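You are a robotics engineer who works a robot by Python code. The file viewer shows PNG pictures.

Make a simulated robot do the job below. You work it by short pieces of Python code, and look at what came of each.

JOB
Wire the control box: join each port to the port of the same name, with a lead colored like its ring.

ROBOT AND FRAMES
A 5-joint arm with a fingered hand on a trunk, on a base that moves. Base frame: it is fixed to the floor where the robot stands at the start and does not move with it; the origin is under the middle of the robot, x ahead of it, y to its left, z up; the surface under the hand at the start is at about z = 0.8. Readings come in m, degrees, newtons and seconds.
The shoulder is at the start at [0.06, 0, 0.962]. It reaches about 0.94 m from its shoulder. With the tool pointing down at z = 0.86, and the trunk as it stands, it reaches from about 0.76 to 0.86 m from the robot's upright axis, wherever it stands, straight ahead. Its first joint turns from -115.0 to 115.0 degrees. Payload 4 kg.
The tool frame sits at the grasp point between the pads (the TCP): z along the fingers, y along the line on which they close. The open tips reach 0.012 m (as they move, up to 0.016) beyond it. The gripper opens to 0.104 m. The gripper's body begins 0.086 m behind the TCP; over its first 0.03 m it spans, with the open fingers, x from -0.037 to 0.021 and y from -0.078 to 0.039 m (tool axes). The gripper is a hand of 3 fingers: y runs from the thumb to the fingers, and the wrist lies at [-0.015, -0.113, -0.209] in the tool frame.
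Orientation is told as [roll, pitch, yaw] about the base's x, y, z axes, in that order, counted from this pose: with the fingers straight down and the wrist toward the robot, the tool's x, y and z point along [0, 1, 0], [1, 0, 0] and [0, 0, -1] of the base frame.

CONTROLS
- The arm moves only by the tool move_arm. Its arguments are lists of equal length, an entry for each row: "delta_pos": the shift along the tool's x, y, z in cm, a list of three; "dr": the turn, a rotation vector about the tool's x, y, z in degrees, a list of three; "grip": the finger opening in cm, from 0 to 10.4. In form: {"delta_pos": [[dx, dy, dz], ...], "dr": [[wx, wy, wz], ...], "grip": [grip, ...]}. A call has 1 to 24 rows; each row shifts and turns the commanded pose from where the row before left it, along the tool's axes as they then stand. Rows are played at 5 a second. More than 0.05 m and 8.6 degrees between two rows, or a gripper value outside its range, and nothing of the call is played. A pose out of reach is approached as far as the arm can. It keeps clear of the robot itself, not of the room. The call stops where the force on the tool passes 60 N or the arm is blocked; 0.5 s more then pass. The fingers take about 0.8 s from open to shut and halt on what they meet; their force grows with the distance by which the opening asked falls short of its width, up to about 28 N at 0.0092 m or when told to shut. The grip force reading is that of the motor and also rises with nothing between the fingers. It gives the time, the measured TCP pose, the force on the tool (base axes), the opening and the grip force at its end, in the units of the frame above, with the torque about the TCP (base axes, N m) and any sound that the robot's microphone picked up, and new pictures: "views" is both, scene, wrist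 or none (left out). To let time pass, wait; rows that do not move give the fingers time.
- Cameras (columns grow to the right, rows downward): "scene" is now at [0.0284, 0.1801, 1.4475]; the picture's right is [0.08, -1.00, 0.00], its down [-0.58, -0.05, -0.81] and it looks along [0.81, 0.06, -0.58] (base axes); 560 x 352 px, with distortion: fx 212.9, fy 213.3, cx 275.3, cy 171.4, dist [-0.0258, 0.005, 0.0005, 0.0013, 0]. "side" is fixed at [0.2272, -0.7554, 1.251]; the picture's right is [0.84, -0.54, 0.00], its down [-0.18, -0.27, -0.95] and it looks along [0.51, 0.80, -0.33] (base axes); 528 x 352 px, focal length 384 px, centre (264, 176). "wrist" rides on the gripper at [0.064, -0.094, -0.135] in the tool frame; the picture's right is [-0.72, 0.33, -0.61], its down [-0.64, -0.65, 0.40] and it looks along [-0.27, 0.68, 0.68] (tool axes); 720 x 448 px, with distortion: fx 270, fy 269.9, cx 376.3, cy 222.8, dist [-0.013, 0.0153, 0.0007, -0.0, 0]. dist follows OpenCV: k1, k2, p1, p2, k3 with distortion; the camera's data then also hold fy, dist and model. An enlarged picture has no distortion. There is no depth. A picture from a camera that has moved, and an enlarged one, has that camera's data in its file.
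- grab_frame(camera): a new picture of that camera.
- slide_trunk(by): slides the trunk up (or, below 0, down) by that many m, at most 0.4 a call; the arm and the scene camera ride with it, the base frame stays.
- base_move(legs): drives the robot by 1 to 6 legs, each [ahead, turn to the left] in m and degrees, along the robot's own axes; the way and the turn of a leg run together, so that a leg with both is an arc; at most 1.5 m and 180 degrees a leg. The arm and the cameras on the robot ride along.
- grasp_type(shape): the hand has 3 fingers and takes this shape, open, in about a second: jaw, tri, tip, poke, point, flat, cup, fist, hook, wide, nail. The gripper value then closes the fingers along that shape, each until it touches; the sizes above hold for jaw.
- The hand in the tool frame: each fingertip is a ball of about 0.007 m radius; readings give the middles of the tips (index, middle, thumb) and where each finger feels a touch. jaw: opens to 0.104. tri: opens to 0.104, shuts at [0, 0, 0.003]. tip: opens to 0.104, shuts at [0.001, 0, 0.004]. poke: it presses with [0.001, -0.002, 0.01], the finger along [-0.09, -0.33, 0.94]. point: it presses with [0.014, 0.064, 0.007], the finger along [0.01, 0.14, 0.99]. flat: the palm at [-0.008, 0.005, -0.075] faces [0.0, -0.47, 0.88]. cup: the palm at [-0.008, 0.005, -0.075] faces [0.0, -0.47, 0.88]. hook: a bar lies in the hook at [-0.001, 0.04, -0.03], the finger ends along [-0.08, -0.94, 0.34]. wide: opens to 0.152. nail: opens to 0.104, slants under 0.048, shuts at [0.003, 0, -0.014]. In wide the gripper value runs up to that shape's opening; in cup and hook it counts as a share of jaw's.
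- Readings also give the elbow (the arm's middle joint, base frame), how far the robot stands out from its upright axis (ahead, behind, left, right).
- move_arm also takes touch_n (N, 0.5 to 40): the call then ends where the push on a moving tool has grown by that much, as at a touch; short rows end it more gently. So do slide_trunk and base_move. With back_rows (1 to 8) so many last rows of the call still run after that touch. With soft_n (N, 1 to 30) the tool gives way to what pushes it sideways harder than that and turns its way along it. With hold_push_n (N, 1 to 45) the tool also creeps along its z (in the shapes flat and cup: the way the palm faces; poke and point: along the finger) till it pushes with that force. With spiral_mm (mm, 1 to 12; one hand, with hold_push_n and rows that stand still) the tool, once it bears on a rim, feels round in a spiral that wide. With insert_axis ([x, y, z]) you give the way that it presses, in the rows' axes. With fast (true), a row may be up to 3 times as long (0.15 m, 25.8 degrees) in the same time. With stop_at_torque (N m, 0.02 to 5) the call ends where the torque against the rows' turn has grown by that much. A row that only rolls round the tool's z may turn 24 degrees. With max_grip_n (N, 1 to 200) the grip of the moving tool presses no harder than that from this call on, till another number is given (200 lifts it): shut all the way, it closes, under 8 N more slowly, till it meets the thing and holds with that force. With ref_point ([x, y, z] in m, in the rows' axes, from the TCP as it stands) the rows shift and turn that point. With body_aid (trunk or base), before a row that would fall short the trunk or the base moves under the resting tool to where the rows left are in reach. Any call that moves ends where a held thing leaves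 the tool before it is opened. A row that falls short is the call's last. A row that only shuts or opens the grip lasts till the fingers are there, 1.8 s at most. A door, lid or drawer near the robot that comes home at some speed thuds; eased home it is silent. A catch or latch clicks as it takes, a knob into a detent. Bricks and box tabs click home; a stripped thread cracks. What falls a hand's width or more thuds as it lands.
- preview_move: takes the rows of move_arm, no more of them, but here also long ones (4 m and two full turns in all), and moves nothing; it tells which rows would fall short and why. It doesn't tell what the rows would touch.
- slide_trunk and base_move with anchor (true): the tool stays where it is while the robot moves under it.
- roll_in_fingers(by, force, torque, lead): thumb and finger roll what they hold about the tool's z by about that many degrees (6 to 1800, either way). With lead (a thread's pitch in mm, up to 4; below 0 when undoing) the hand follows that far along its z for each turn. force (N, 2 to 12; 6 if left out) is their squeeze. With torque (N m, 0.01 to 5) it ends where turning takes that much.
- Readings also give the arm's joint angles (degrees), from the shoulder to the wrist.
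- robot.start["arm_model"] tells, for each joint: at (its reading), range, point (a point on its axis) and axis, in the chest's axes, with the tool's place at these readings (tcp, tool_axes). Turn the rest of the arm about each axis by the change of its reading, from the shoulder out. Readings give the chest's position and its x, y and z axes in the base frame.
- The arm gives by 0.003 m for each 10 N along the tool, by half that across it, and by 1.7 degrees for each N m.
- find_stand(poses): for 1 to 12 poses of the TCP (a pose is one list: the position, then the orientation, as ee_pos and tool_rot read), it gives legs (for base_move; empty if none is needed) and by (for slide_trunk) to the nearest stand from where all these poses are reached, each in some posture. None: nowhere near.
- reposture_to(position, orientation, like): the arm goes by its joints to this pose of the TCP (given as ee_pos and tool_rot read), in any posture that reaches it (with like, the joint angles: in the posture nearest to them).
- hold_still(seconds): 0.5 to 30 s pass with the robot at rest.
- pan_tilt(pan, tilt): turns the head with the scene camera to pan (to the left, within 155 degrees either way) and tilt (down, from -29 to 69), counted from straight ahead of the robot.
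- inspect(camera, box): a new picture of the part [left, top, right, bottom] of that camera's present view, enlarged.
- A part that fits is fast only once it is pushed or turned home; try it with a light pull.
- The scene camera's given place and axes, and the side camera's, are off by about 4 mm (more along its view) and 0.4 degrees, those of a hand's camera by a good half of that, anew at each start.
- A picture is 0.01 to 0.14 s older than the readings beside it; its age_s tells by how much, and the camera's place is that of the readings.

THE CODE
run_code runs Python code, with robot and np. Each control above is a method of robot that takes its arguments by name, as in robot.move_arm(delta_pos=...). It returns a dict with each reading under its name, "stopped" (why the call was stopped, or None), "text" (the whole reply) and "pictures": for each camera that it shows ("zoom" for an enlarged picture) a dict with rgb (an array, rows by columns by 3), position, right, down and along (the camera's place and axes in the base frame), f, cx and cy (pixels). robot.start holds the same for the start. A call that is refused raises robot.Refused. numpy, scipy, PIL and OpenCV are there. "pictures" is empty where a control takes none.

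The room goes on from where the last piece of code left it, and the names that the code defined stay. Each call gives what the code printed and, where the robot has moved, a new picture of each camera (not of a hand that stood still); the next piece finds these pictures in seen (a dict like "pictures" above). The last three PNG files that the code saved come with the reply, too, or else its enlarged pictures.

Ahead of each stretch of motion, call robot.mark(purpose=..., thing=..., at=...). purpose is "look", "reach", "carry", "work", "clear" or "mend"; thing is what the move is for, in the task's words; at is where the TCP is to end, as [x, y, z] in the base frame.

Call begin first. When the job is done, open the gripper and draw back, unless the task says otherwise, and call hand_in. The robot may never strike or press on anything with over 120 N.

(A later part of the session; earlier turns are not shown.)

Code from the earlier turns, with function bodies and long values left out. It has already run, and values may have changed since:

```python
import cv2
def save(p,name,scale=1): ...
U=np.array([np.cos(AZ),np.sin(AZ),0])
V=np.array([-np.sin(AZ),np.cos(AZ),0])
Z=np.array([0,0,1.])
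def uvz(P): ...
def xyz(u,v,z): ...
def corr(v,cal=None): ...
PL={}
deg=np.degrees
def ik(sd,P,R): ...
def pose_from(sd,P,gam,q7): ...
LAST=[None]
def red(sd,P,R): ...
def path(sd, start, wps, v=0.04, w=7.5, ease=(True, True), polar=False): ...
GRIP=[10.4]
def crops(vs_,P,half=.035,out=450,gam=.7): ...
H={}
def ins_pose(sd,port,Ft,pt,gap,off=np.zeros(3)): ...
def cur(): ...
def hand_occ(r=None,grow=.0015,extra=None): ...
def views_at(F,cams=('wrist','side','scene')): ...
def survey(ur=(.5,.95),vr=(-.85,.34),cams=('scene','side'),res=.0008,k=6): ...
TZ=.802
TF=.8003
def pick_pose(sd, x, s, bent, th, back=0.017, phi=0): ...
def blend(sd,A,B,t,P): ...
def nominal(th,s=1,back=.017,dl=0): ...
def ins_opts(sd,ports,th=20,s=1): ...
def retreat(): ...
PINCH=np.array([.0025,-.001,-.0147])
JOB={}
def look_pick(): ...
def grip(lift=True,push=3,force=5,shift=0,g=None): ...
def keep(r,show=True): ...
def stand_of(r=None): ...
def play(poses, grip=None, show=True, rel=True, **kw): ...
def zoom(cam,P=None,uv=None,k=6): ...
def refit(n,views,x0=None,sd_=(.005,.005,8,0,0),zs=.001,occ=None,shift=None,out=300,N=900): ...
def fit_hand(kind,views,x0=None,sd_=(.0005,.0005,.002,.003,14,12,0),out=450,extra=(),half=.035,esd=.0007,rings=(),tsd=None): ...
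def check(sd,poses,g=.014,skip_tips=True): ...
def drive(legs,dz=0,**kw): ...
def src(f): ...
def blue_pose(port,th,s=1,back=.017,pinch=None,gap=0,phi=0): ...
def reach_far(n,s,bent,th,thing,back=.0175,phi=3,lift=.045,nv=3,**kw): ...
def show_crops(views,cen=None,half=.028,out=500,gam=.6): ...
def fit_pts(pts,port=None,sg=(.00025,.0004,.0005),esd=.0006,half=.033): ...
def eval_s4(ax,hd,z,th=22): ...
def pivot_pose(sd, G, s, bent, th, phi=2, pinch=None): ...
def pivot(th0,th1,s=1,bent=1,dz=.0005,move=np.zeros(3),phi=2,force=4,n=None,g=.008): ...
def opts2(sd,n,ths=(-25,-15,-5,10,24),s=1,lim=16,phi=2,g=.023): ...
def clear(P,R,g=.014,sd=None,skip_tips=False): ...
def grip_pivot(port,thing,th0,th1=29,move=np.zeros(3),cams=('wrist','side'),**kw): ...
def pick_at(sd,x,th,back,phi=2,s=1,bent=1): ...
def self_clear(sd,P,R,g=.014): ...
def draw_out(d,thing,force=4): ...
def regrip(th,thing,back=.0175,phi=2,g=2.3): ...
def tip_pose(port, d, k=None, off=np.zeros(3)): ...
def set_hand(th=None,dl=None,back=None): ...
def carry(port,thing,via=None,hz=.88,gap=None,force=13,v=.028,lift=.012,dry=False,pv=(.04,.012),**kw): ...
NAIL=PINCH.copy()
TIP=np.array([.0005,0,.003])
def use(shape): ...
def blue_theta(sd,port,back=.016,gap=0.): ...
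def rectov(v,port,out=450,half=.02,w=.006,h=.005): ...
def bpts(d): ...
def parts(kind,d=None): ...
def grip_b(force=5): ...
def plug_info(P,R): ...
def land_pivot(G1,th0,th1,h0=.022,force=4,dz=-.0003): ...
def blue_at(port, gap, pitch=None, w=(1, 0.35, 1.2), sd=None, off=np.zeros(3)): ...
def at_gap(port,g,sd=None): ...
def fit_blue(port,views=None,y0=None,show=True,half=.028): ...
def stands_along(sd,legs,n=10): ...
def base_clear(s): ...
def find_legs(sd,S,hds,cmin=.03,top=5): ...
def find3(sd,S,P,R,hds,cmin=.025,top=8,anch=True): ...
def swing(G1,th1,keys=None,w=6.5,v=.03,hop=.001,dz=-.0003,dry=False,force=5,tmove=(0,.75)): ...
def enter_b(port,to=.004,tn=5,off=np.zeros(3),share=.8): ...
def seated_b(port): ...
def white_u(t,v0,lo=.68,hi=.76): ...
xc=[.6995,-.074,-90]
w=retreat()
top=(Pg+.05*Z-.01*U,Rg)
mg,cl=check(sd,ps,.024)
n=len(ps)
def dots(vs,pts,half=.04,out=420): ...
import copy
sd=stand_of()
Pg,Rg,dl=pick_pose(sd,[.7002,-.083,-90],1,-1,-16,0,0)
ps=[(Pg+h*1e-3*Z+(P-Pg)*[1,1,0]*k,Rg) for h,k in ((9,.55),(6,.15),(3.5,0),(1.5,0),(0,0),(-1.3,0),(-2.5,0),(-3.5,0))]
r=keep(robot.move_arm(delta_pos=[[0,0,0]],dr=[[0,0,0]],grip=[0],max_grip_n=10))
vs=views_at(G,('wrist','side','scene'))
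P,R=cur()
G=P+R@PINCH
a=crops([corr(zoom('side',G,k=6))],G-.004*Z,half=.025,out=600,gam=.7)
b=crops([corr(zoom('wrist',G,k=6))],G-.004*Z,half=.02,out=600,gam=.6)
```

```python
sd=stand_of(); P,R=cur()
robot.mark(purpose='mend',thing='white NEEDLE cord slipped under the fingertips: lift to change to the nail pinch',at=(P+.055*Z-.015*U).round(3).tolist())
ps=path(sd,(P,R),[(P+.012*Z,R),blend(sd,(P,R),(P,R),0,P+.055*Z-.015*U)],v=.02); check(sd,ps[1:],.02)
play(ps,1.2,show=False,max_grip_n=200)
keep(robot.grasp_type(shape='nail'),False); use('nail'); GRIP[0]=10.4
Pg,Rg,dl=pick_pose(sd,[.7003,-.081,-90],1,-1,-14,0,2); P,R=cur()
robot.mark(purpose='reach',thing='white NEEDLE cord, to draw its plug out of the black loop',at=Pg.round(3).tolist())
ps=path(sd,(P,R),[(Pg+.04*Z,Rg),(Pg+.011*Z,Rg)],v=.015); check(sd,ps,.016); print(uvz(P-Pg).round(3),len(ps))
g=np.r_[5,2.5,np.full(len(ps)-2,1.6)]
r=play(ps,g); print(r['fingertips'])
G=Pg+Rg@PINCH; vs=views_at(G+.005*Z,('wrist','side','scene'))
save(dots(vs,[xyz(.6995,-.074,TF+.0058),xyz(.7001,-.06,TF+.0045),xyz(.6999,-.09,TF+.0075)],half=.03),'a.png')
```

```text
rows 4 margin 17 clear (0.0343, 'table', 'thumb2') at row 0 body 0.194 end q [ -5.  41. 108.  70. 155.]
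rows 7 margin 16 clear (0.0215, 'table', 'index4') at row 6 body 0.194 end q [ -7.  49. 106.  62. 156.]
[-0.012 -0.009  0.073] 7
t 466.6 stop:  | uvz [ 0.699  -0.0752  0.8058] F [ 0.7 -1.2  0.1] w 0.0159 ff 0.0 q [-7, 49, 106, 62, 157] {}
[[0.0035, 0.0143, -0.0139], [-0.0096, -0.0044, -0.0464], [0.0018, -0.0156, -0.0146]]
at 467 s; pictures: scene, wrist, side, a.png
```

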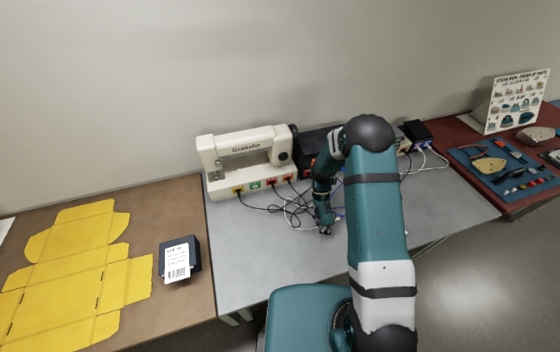

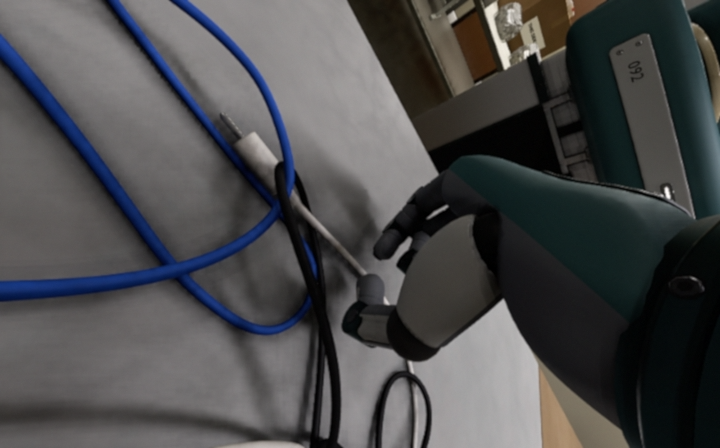

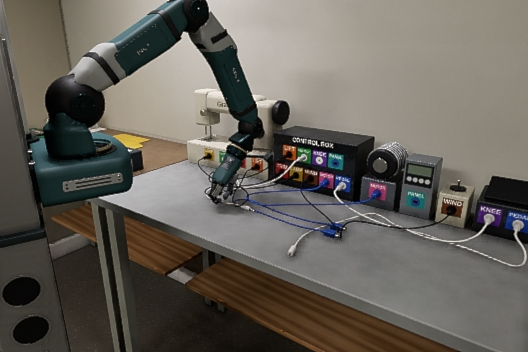

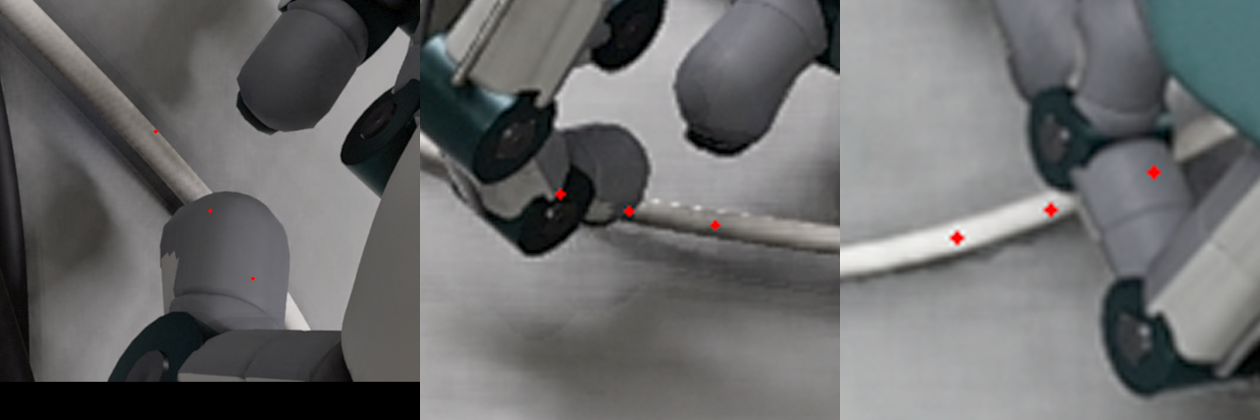

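```python
sd=stand_of(); Pg,Rg,dl=pick_pose(sd,[.7006,-.081,-90],1,-1,-14,0,2)
r=play([(Pg+h*1e-3*Z,Rg) for h in (7,4,1.5,0,-1.5,-3,-4.5)],None,show=False,touch_n=2.5); P,R=cur(); print('down:',(r['stopped'] or 'no touch')[:20],(P+np.array(r['fingertips'])@R.T)[[0,2],2].round(4),r.get('touch'),(uvz(P-Pg)*1e3).round(1))
r=keep(robot.move_arm(delta_pos=[[0,0,0]],dr=[[0,0,0]],grip=[0],max_grip_n=8,hold_push_n=3,insert_axis=(R.T@-Z).round(4).tolist())); GRIP[0]=0; print(r['fingertips'])
P,R=cur(); G=P+R@PINCH
a=crops([corr(zoom('side',G,k=6))],G,half=.025,out=500,gam=.7); b=crops([corr(zoom('wrist',G,k=6))],G,half=.02,out=500,gam=.6)
save(np.hstack([a,b]),'a.png')
```

```text
down: stopped in row 6: th [0.8081 0.8098] [[0.0062, 0.0125, -0.0068], None, None] [0.2 0.9 0.6]
t 470.4 stop:  | uvz [ 0.7001 -0.0731  0.7954] F [-1.   1.9  7.1] w 0.0004 ff 7.7 q [-8, 51, 105, 62, 157] {'touch': [[0.0066, 0.0078, -0.0069], None, None]}
[[0.0041, 0.0054, -0.0143], [-0.0079, -0.0031, -0.0563], [0.0034, -0.01, -0.0153]]
at 470 s; pictures: scene, wrist, side, a.png
```

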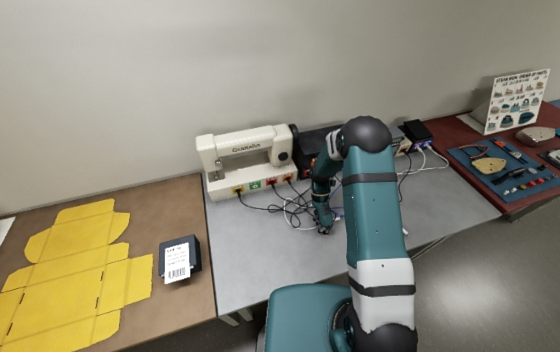

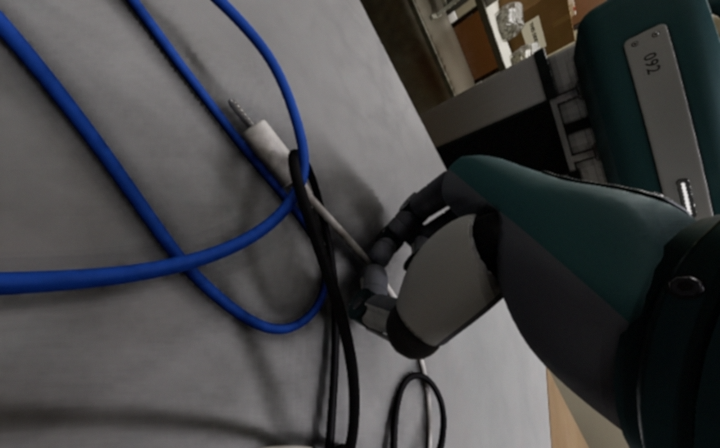

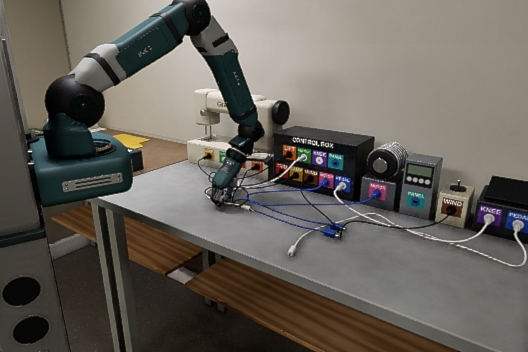

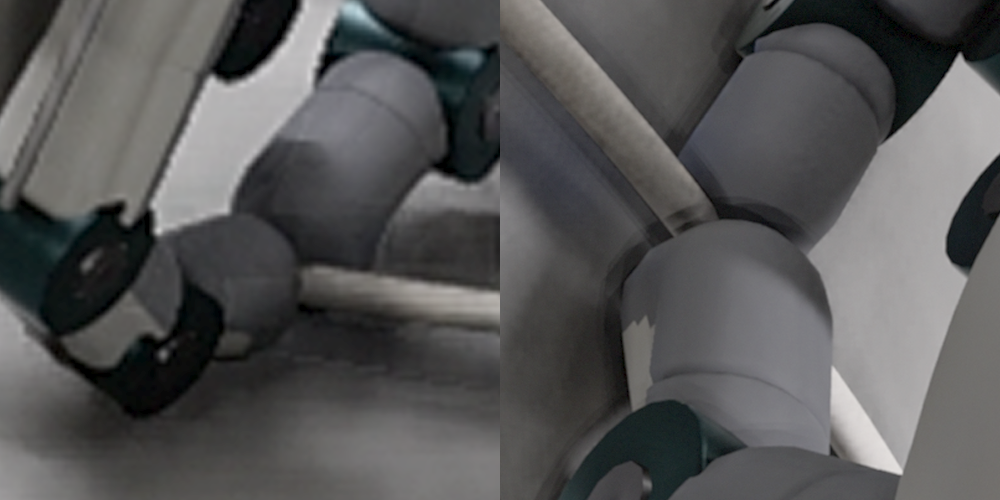

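```python
sd=stand_of(); P,R=cur(); G=P+R@PINCH
def pin_pose(G_,k): 
    Pp=G_.copy()
    for _ in range(4): Rr=pose_from(sd,Pp,*k); Pp=G_-Rr@PINCH
    return Pp,pose_from(sd,Pp,*k)
k0=red(sd,P,R)[3:]
wp=[pin_pose(G+.006*Z+.003*V,k0),pin_pose(xyz(.692,-.052,.824),k0+[0,1])]
ps=path(sd,(P,R),wp,v=.009); check(sd,ps,.004)
robot.mark(purpose='work',thing='draw the white NEEDLE plug backward out of the black loop',at=xyz(.635,.11,.80).round(3).tolist())
r=play(ps,0,max_grip_n=10); print(r['fingertips'])
P,R=cur(); G=P+R@PINCH
z1=robot.inspect(camera='side',box=[195,170,285,230])['pictures']['zoom']['rgb']; save(cv2.resize(z1,None,fx=2,fy=2,interpolation=cv2.INTER_CUBIC),'a.png')
```

```text
rows 6 margin 14 clear (0.0145, 'table', 'index4') at row 0 body 0.189 end q [-12.  47. 109.  61. 158.]
t 471.9 stop:  | uvz [ 0.691  -0.0465  0.8101] F [ 0.3 -1.4  0.5] w 0.0 ff 4.0 q [-12, 47, 109, 61, 158] {}
[[0.0041, 0.0054, -0.0143], [-0.0093, -0.0026, -0.0563], [0.0034, -0.01, -0.0153]]
at 472 s; pictures: scene, wrist, side, a.png
```

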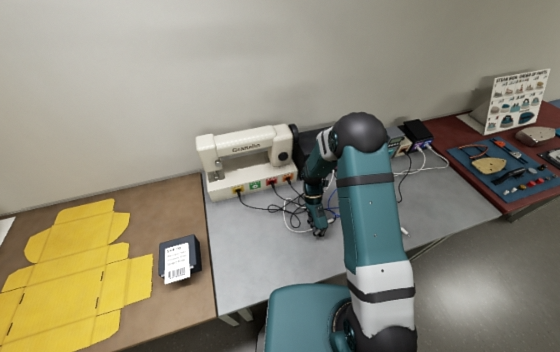

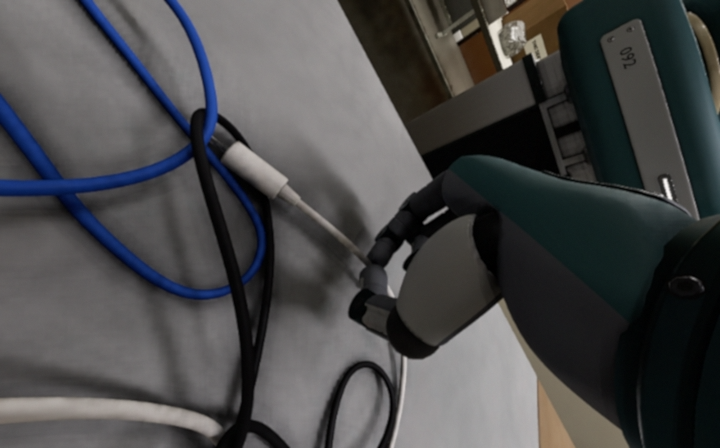

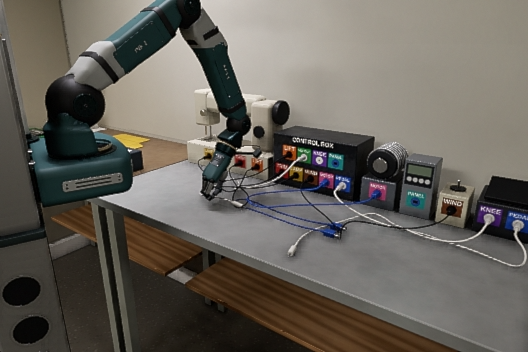

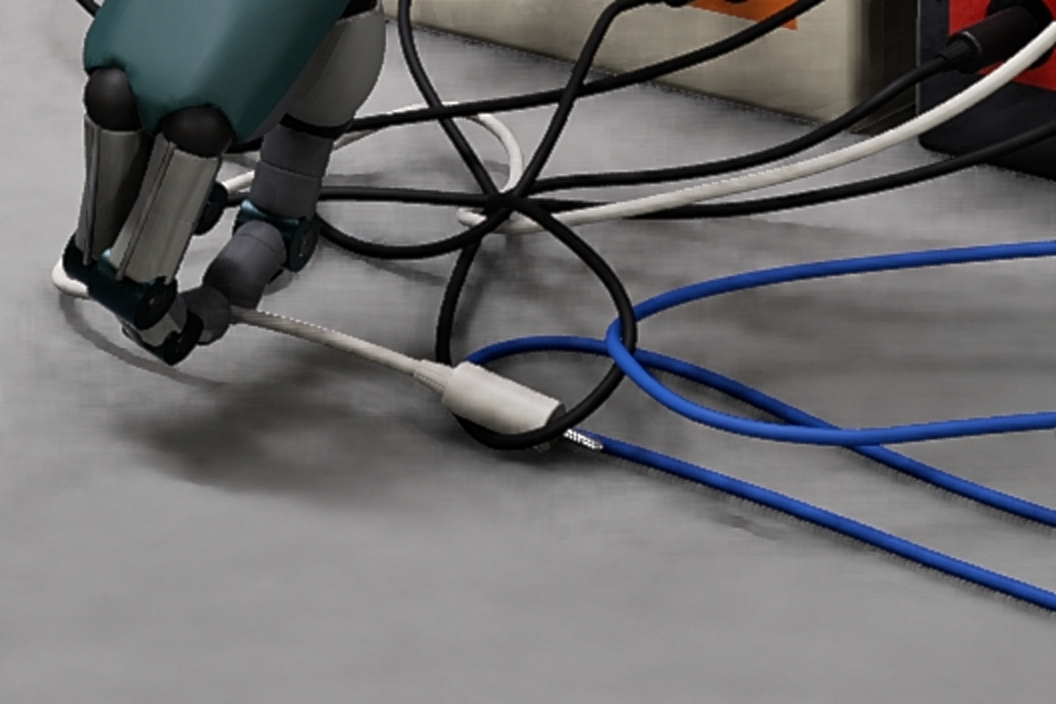

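```python
sd=stand_of(); P,R=cur(); ins_opts(sd,['dNEEDLE'],th=8); ins_opts(sd,['dNEEDLE'],th=15); ins_opts(sd,['dNEEDLE'],th=22)
wp=[pin_pose(xyz(.668,-.01,.827),[-37,162]),pin_pose(xyz(.648,.04,.824),[-37,167]),pin_pose(xyz(.652,.085,.818),[-37,169]),pin_pose(xyz(.674,.125,.8125),[-37,169])]
ps=path(sd,(P,R),wp,v=.016); mg,cl=check(sd,ps,.004); assert mg>1 and cl>0
r=play(ps,0,max_grip_n=10); print(r['fingertips'])
vs,ts=survey(ur=(.55,.95),vr=(-.3,.3),res=.0006,cams=('scene','side')); save(np.vstack(ts),'a.png')
```

```text
dNEEDLE s+1 mg52 D0.524 q[-30, 48, 95, 30, 103] roll38 (-0.0092, 'sewarm', 'camera')
  dNEEDLE s+1 mg47 D0.502 q[-31, 46, 100, 21, 108] roll40 (0.0072, 'dTRIM', 'index7')
  dNEEDLE s+1 mg42 D0.482 q[-31, 45, 105, 12, 113] roll42 (0.0069, 'dTRIM', 'index7')
rows 15 margin 3 clear (0.0158, 'table', 'index4') at row 14 body 0.112 end q [-43.  49. 110.  58. 169.]
t 475.4 stop:  | uvz [0.6717 0.1286 0.7985] F [-0.4 -0.  -0.3] w 0.0 ff 4.7 q [-44, 48, 110, 58, 169] {}
[[0.0041, 0.0054, -0.0143], [-0.0093, -0.0026, -0.0563], [0.0034, -0.01, -0.0153]]
at 475 s; pictures: scene, wrist, side, a.png
```

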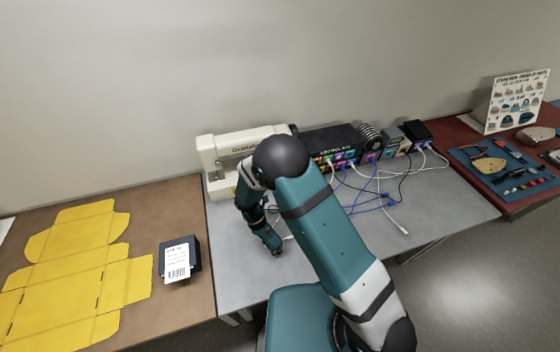

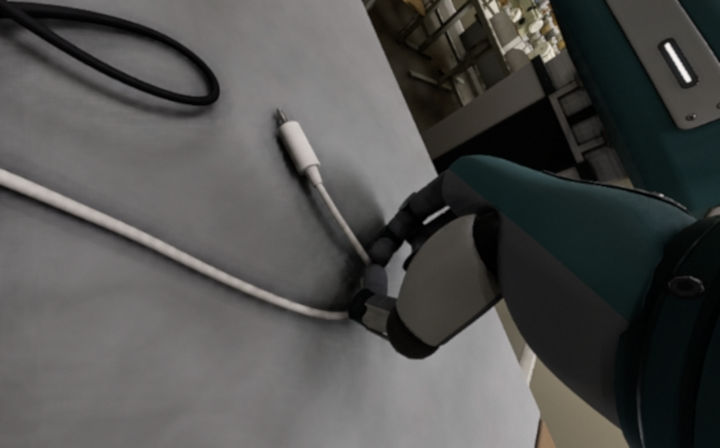

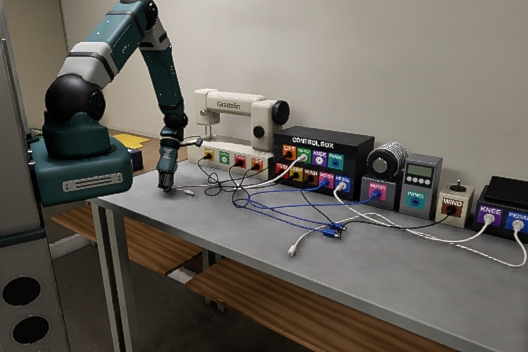

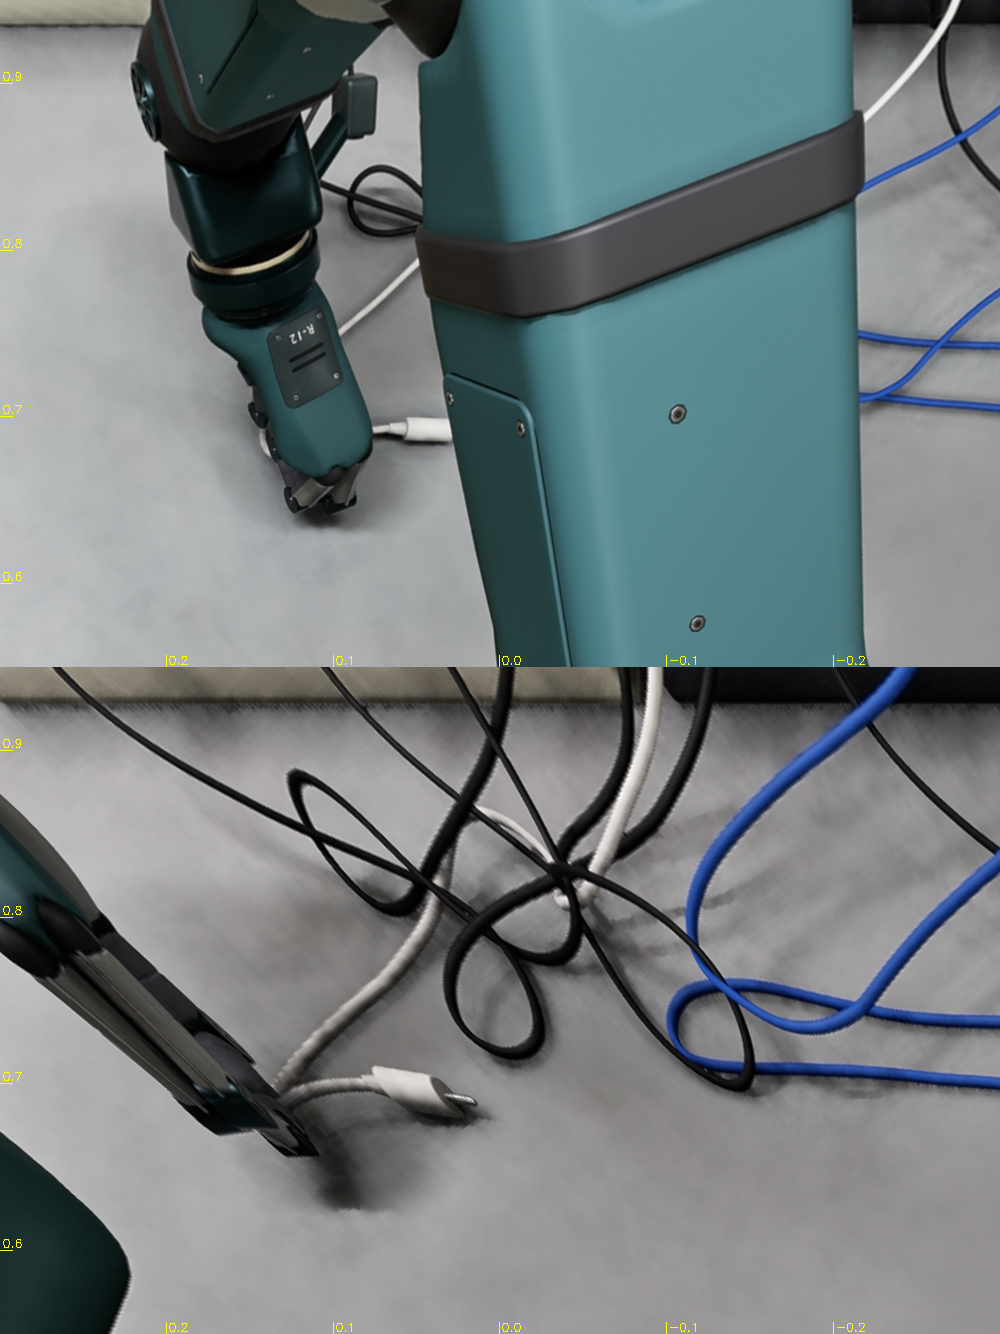

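```python
sd=stand_of(); P,R=cur()
robot.mark(purpose='clear',thing='let go of the white NEEDLE cord',at=(P+.04*Z).round(3).tolist())
k=red(sd,P,R)[3:]; G=P+R@PINCH
ps=[(P,R),(P+.0005*Z,R)]+path(sd,(P,R),[pin_pose(G+.015*Z,k),pin_pose(G+.045*Z-.02*V,k+[0,-6])],v=.014)
r=play(ps,[1.6,2.0]+[2.3]*(len(ps)-2),max_grip_n=200)
vs,ts=survey(ur=(.55,.95),vr=(-.15,.3),res=.0006,cams=('scene','side')); save(np.hstack(ts),'a.png')
```

```text
t 478.4 stop:  | uvz [0.67   0.1091 0.8431] F [-0.3  0.9 -0.4] w 0.0229 ff 0.2 q [-40, 41, 114, 62, 163] {}
  err mm [-1.3 -0.3 -0.8] deg [-0.17 -0.05 -0.  ]
at 478 s; pictures: scene, wrist, side, a.png
```

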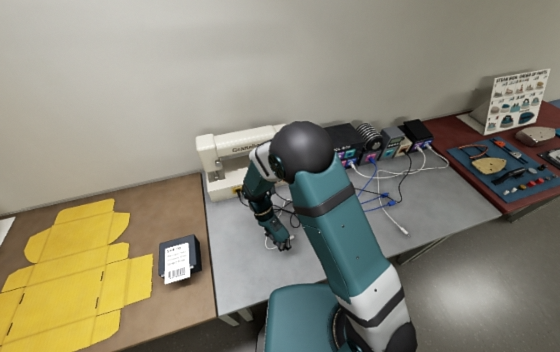

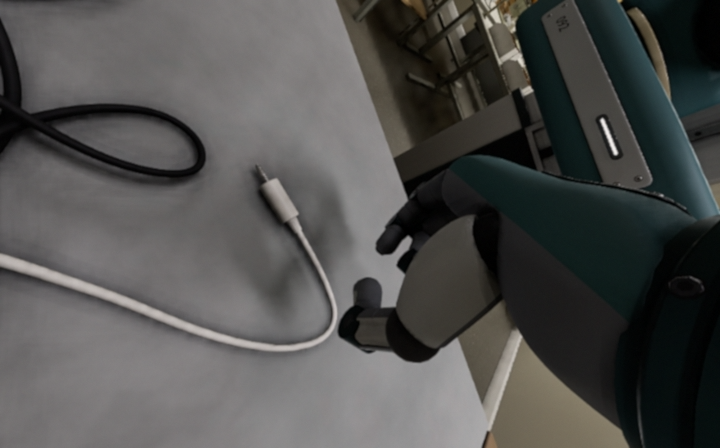

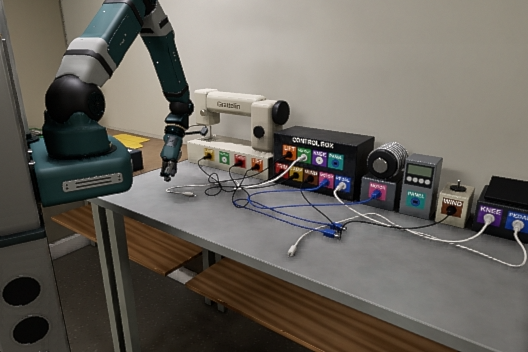

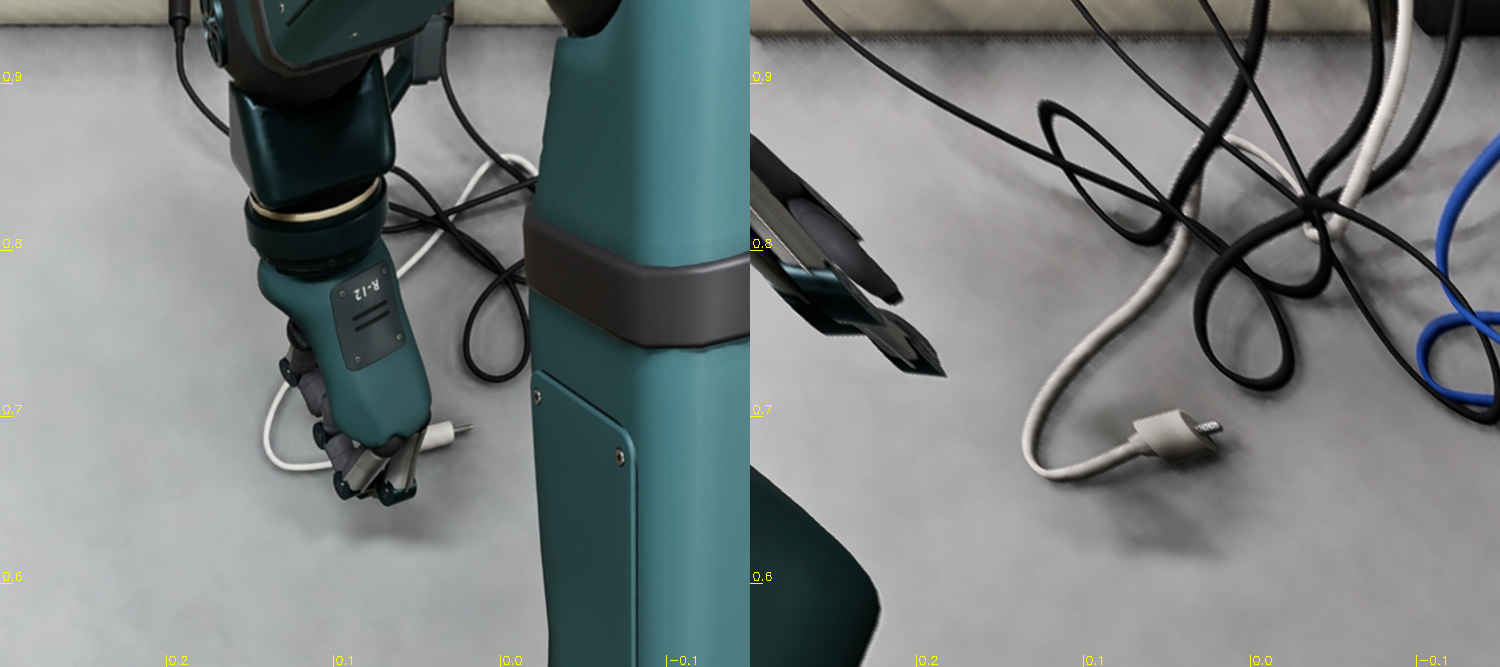

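```python
c=xyz(.688,.04,TZ+.006); vs=[corr(zoom(cam,c,k=6 if cam!='wrist' else 5)) for cam in ('wrist','side')]
im=refit('w1a',vs,x0=[.690,.028,-76,TZ,0],sd_=(.005,.005,10,0,0),occ=hand_occ(grow=.0005),N=2000,out=400); save(im,'a.png')
sd=stand_of(); opts2(sd,'w1a',ths=(-15,-10,-7))
for uv in ((.69,.05),(.70,.07),(.71,.09),(.72,.12),(.73,.16)):
    o=pivot_pose(sd,xyz(*uv,.809),1,1,29,2); i=ik(sd,*o[:2]); print(uv,'yaw %.0f'%o[2],i['q'].round(),'mg %.0f'%i['mg'],'body %.3f'%self_clear(sd,*o[:2]),clear(*o[:2],.008,sd,True))
```

```text
w1a [  0.691    0.0302 -75.4959   0.8017  -0.6279] [('wrist', 210, 0.58), ('side', 152, 0.58)] moved [1.  2.2]
  w1a s+1 bent-1 [th-15 dl11 mg17 body0.16 cl0.010] [th-10 dl6 mg9 body0.16 cl0.011] [th-7 dl2 mg4 body0.16 cl0.011]
(0.69, 0.05) yaw 56 [-23.  51. 153. -67.  44.] mg -6 body 0.004 (0.0069, 'table', 'middle3')
(0.7, 0.07) yaw 60 [-26.  50. 151. -65.  44.] mg -4 body 0.010 (0.0069, 'table', 'middle3')
(0.71, 0.09) yaw 63 [-29.  49. 149. -62.  44.] mg -2 body 0.017 (0.0069, 'table', 'middle3')
(0.72, 0.12) yaw 67 [-33.  48. 147. -59.  44.] mg 0 body 0.023 (0.0069, 'table', 'middle3')
(0.73, 0.16) yaw 73 [-39.  48. 143. -55.  44.] mg 4 body 0.032 (0.0069, 'table', 'middle3')
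at 478 s; pictures: a.png
```

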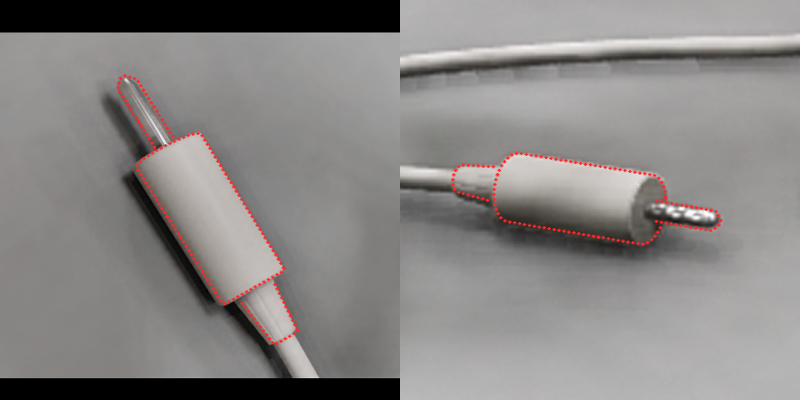

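```python
sd=stand_of(); JOB.update(n='w1a',mode=(1,-1,-7,.0175,2)); Pg,Rg,dl=pick_pose(sd,PL['w1a'],*JOB['mode']); P,R=cur()
ps=path(sd,(P,R),[(Pg+.03*Z+.004*V,Rg),(Pg+.009*Z,Rg)],v=.02); mg,cl=check(sd,ps,.023); assert mg>1 and cl>0
robot.mark(purpose='reach',thing='free plug of the white NEEDLE lead',at=Pg.round(3).tolist())
play(ps,2.3); im=look_pick(); save(im,'a.png')
```

```text
rows 7 margin 4 clear (0.0201, 'table', 'index4') at row 6 body 0.131 end q [-30.  47. 113.  56. 168.]
t 480.2 stop:  | uvz [0.685  0.0507 0.8039] F [0.1 0.2 0.2] w 0.0229 ff 0.0 q [-30, 47, 113, 56, 168] {}
w1a [  0.6911   0.0311 -74.4401   0.802   -0.4201] [('wrist', 137, 0.59)] moved [0.1 0.9]
to go mm [-0.3  1.2 -9.4] dl 2 turn 0.3
at 480 s; pictures: scene, wrist, side, a.png
```

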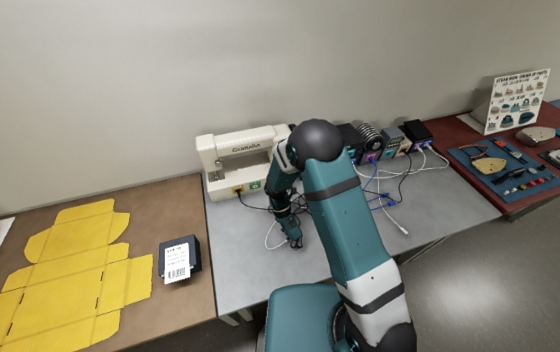

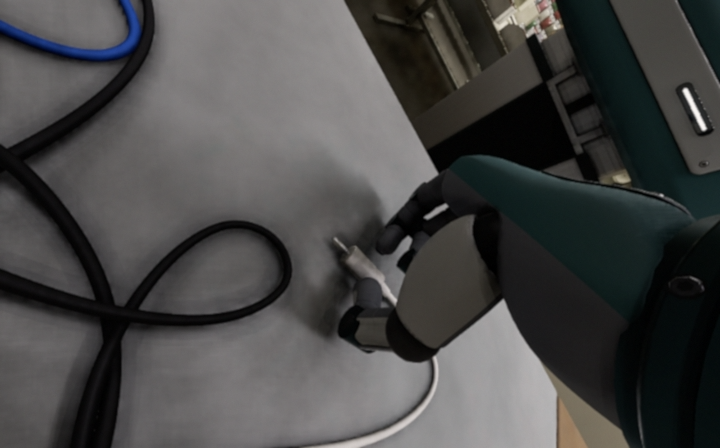

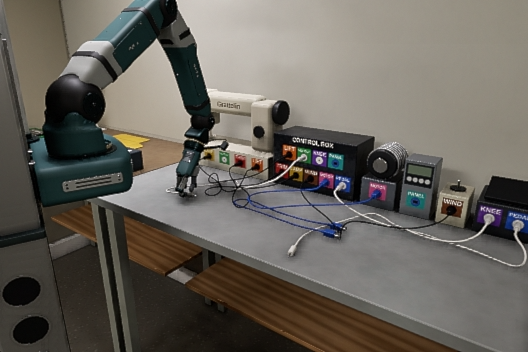

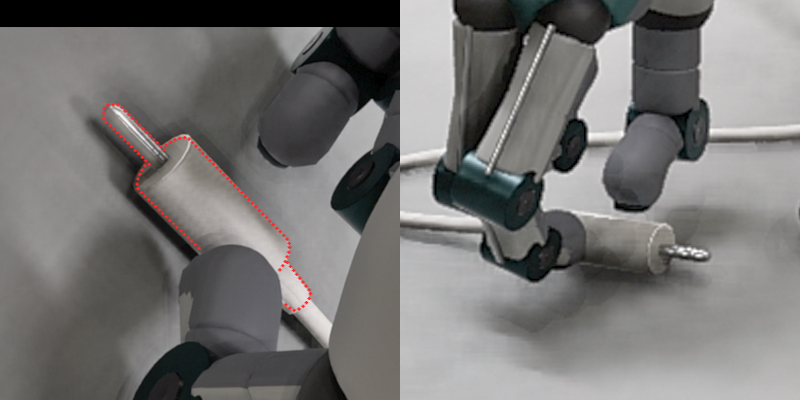

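```python
im=grip(push=4,lift=False); save(im,'a.png'); print(LAST[0]['fingertips'],uvz(cur()[0]+cur()[1]@PINCH))
def swing_n(G1,th1,mid,th_land=14,w=7.8,v=.03,dry=False):
    sd=stand_of(); P,R=cur(); G0=P+R@PINCH; k0=red(sd,P,R)[3:]
    lv=lambda th,h:pivot_pose(sd,G1+h*Z,1,1,th,2)[:2]
    A=lv(th_land,.012); kA=red(sd,*A)[3:]; a=(P+.008*Z,R)
    def pp(G_,k):
        Pp=G_.copy()
        for _ in range(4): Rr=pose_from(sd,Pp,*k); Pp=G_-Rr@PINCH
        return Pp,pose_from(sd,Pp,*k)
    wp=[a]+[pp(G_,np.array([k0[0]+(kA[0]-k0[0])*f0,k0[1]+(kA[1]-k0[1])*f1])) for G_,f0,f1 in mid]+[A]
    ps=path(sd,(P,R),wp,v=v,w=w); n=len(ps)
    ps+=[lv(th_land+(th1-th_land)*t,h) for t,h in ((.15,.008),(.35,.004),(.6,.0012),(.85,.0005),(1,.0003))]
    mg,cl=check(sd,ps,.008)
    if dry:
        for p in ps:
            i=ik(sd,*p); print(uvz(p[0]+p[1]@PINCH).round(3),i['q'].round(),'roll %.0f'%deg(np.arcsin(p[1][2,1])),clear(*p,.008,sd,True),'%.3f'%self_clear(sd,*p))
    return ps,mg,cl
G1=xyz(.765,.185,.8092); ps,mg,cl=swing_n(G1,29,[(xyz(.705,.08,.845),.3,.3),(xyz(.745,.15,.848),.7,.72)],dry=True)
```

```text
down: stopped in row 7: th tips z [0.8065 0.8095] off [-0.6  1.  -0.2] [[0.0058, 0.0155, -0.0069], None, None]
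t 483.8 stop:  | uvz [0.6843 0.0527 0.794 ] F [ 0.3 -1.   4.4] w 0.0094 ff 4.3 q [-30, 48, 112, 56, 168] {'touch': [[0.0052, 0.009, -0.0117], None, [0.0025, -0.0072, -0.015]]}
in hand: off [0.3 1.7] back 19.7 th -9.5 dl -2.9 roll 0.0 [('wrist', 139, 0.71)] e [ 0. -0.  0.]
[[0.0032, 0.0095, -0.0142], [-0.0076, -0.003, -0.0566], [0.0033, -0.0135, -0.0159]] [0.686  0.0489 0.8084]
rows 30 margin 4 clear (0.0074, 'table', 'middle3') at row 29 body 0.069 end q [-41.  47. 137. -48.  44.]
[0.686 0.049 0.82 ] [-30.  46. 113.  56. 168.] roll -2 (0.0224, 'table', 'index4') 0.151
[0.688 0.053 0.829] [-30.  43. 115.  54. 163.] roll -6 (0.0298, 'table', 'index4') 0.149
[0.691 0.057 0.835] [-30.  41. 118.  51. 156.] roll -10 (0.0327, 'table', 'index4') 0.149
[0.694 0.061 0.839] [-30.  39. 120.  47. 149.] roll -14 (0.0339, 'table', 'index4') 0.151
[0.696 0.066 0.841] [-30.  37. 122.  43. 142.] roll -18 (0.0341, 'table', 'index4') 0.152
[0.7   0.071 0.843] [-30.  35. 124.  40. 136.] roll -23 (0.0337, 'table', 'index4') 0.149
[0.703 0.077 0.845] [-31.  34. 126.  36. 129.] roll -26 (0.0329, 'table', 'index4') 0.145
[0.706 0.082 0.845] [-31.  34. 127.  32. 122.] roll -30 (0.0315, 'table', 'index4') 0.141
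[0.71  0.089 0.845] [-31.  33. 128.  28. 116.] roll -33 (0.0304, 'table', 'index4') 0.138
[0.715 0.096 0.846] [-32.  33. 129.  25. 109.] roll -35 (0.0296, 'table', 'index4') 0.136
[0.719 0.104 0.846] [-32.  32. 130.  21. 103.] roll -36 (0.0292, 'table', 'index4') 0.134
[0.723 0.111 0.846] [-33.  32. 130.  18.  97.] roll -37 (0.0292, 'table', 'index4') 0.132
[0.728 0.119 0.847] [-34.  32. 131.  15.  90.] roll -37 (0.0297, 'table', 'index4') 0.131
[0.732 0.127 0.847] [-35.  32. 131.  11.  84.] roll -36 (0.0305, 'table', 'index4') 0.129
[0.737 0.135 0.847] [-35.  32. 131.   8.  78.] roll -35 (0.0317, 'table', 'index4') 0.128
[0.741 0.142 0.848] [-36.  32. 132.   4.  72.] roll -33 (0.0333, 'table', 'index4') 0.127
[0.744 0.149 0.848] [-37.  33. 132.   0.  65.] roll -30 (0.0352, 'table', 'index4') 0.125
[0.748 0.155 0.848] [-37.  33. 133.  -4.  59.] roll -26 (0.0368, 'table', 'index4') 0.124
[0.751 0.161 0.846] [-38.  34. 133.  -8.  53.] roll -23 (0.037, 'table', 'index4') 0.122
[0.754 0.167 0.842] [-39.  35. 133. -13.  47.] roll -19 (0.036, 'table', 'index4') 0.117
[0.757 0.172 0.838] [-39.  36. 134. -18.  40.] roll -14 (0.0339, 'table', 'index4') 0.111
[0.76  0.177 0.832] [-40.  38. 134. -23.  34.] roll -10 (0.0309, 'table', 'index4') 0.106
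[0.763 0.181 0.827] [-41.  39. 134. -28.  29.] roll -6 (0.0277, 'table', 'index4') 0.102
[0.764 0.184 0.823] [-41.  41. 134. -31.  25.] roll -3 (0.0255, 'table', 'index4') 0.098
[0.765 0.185 0.821] [-41.  41. 134. -33.  24.] roll -2 (0.0241, 'table', 'middle3') 0.097
[0.765 0.185 0.817] [-41.  42. 135. -35.  27.] roll -2 (0.0194, 'table', 'middle3') 0.093
[0.765 0.185 0.813] [-41.  44. 135. -38.  31.] roll -2 (0.0144, 'table', 'middle3') 0.088
[0.765 0.185 0.81 ] [-41.  45. 136. -42.  37.] roll -2 (0.0104, 'table', 'middle3') 0.081
[0.765 0.185 0.81 ] [-41.  47. 136. -46.  41.] roll -2 (0.0084, 'table', 'middle3') 0.073
[0.765 0.185 0.81 ] [-41.  47. 137. -48.  44.] roll -2 (0.0074, 'table', 'middle3') 0.069
at 484 s; pictures: scene, wrist, side, a.png
```

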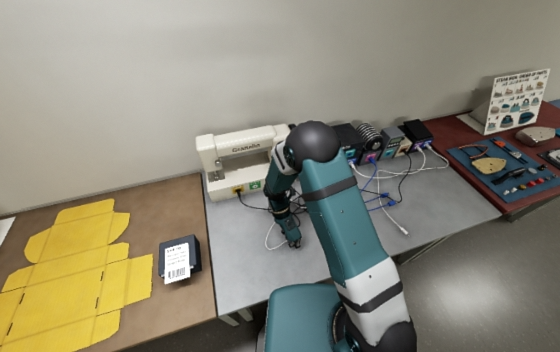

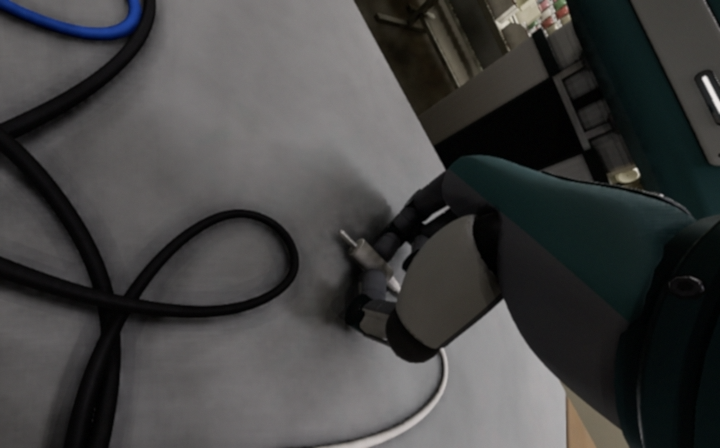

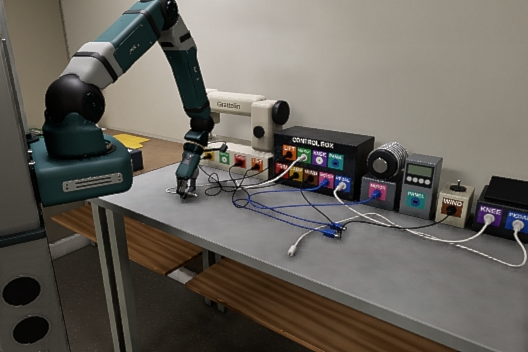

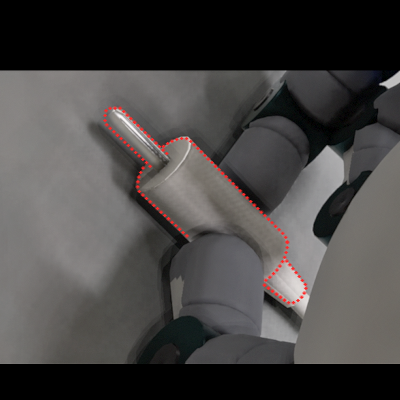

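```python
ps,mg,cl=swing_n(G1,29,[(xyz(.705,.08,.843),.3,.3),(xyz(.745,.15,.845),.7,.72)],th_land=19); assert mg>1 and cl>.003
robot.mark(purpose='carry',thing='white plug to the sewing machine NEEDLE port',at=ins_pose(stand_of(),'dNEEDLE',*nominal(20,1),.022)[0].round(3).tolist())
r=play(ps,0,max_grip_n=10); print(r['fingertips'])
H['x'][:3]=0; H['x'][3]=.018; H['x'][4]=26; H['x'][5]=-4
P,R=cur(); JOB['views']=views_at(P+R@PINCH,('wrist','side','scene')); JOB['port']=None
im=fit_hand('w',JOB['views'],sd_=(.0005,.0005,.002,.003,10,10,0),out=400); print(plug_info(*cur()))
vs,ts=survey(ur=(.6,.95),vr=(-.1,.3),res=.0006,cams=('scene','side')); save(im,'a.png'); save(np.hstack(ts),'b.png')
```

```text
rows 29 margin 4 clear (0.0074, 'table', 'middle3') at row 28 body 0.069 end q [-41.  47. 137. -48.  44.]
t 490.6 stop:  | uvz [0.7665 0.1899 0.7963] F [ 0.8 -0.1  0.5] w 0.0055 ff 10.3 q [-41, 47, 137, -48, 44] {'touch': [[0.0035, 0.0043, -0.0097], None, [0.0039, -0.0079, -0.0116]]}
[[0.0036, 0.0072, -0.0143], [-0.0083, -0.0027, -0.058], [0.003, -0.0126, -0.0144]]
in hand: off [-0.7 -0. ] back 18.2 th 22.8 dl 1.8 roll -0.0 [('wrist', 142, 0.85), ('side', 76, 0.75), ('scene', 99, 0.56)] e [-0.9  0.5  0.1]
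yaw 73 pitch 6 roll 2 low 0.803
at 491 s; pictures: scene, wrist, side, a.png, b.png
```

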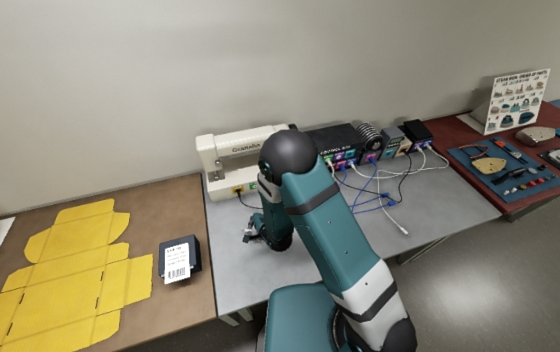

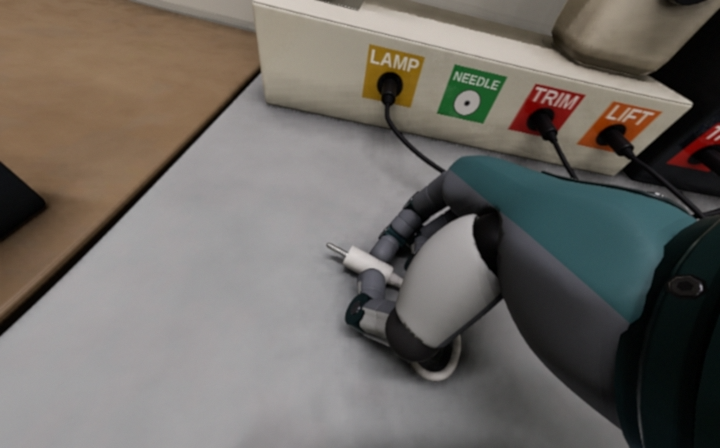

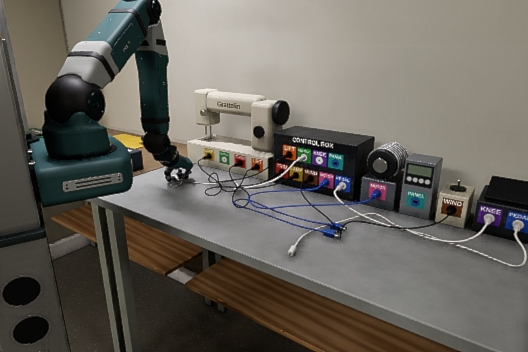

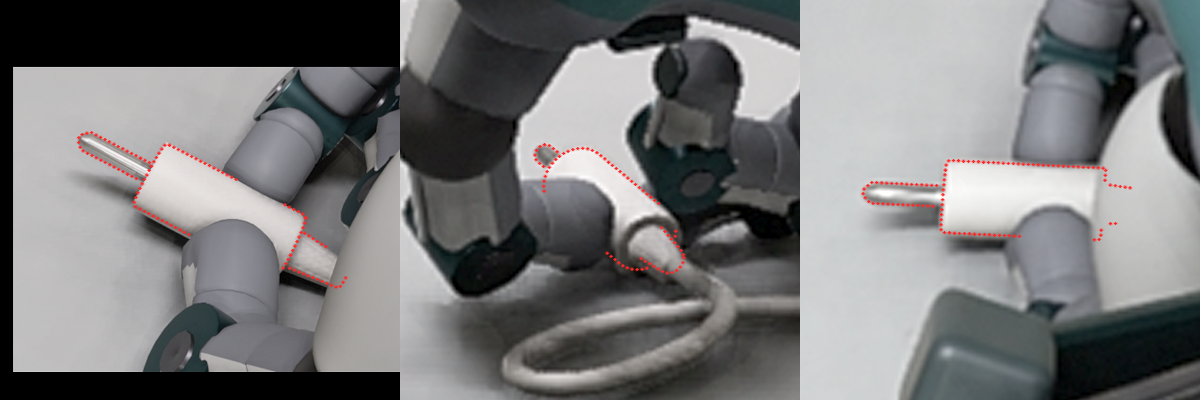

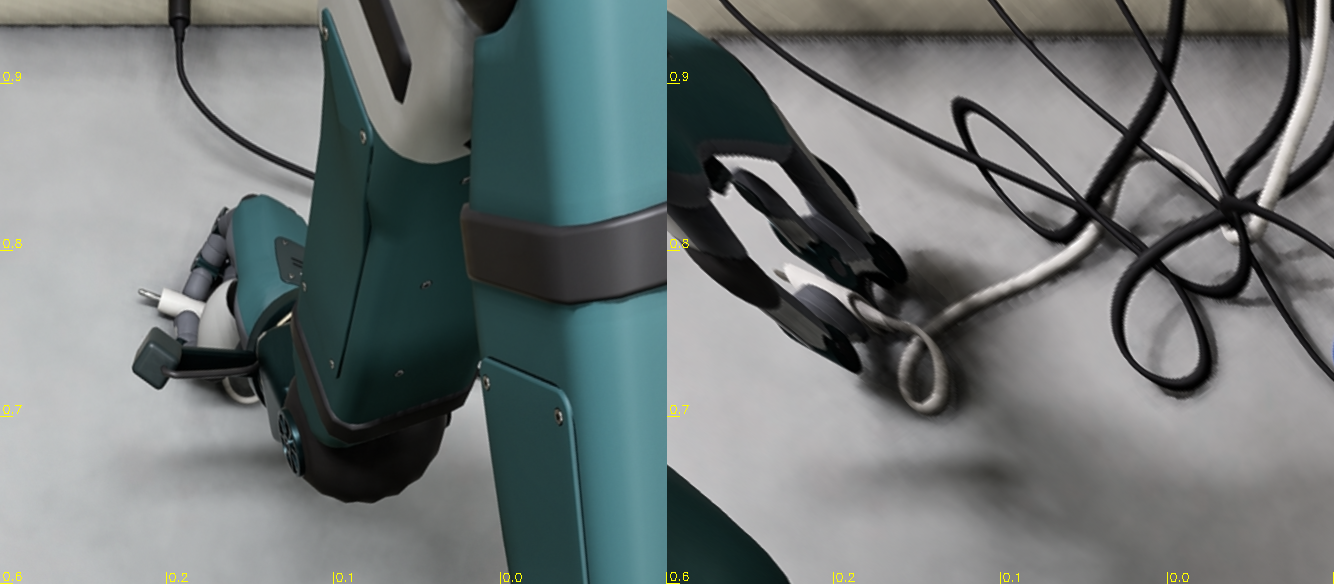

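```python
im=carry('dNEEDLE','white plug to the sewing machine NEEDLE port',via=[(xyz(.785,.185,.858),.3),(xyz(.835,.15,.872),.8)],lift=.010,force=13,pv=(.022,.010),gap=.024); save(im,'a.png')
```

```text
seated: margin 40 (0.0053, 'dTRIM', 'index7')
rows 15 margin 9 clear (0.0107, 'dTRIM', 'index7') at row 14 body 0.068 end q [-31.  43. 112.   6. 112.]
t 494.4 stop:  | uvz [0.8969 0.1259 0.8341] F [ 0.7 -0.4 -0.3] w 0.0047 ff 12.9 q [-31, 43, 112, 6, 112] {'touch': [[0.003, 0.0039, -0.0102], None, [0.004, -0.0081, -0.0117]]}
ring off by mm [-0.1 -1.3] quality 1.00; in hand: off [-0.4 -0.7] back 18.0 th 10.2 dl -3.4 roll -0.0 [('wrist', 132, 0.56), ('side', 20, 0.6), ('scene', 46, 0.26)] e [-0.5  1.  -0.4]
tip-port uvz mm [-12.5  -1.4   6.2] face gap 26.1 yaw -4.8 pitch 12.6
at 494 s; pictures: scene, wrist, side, a.png
```

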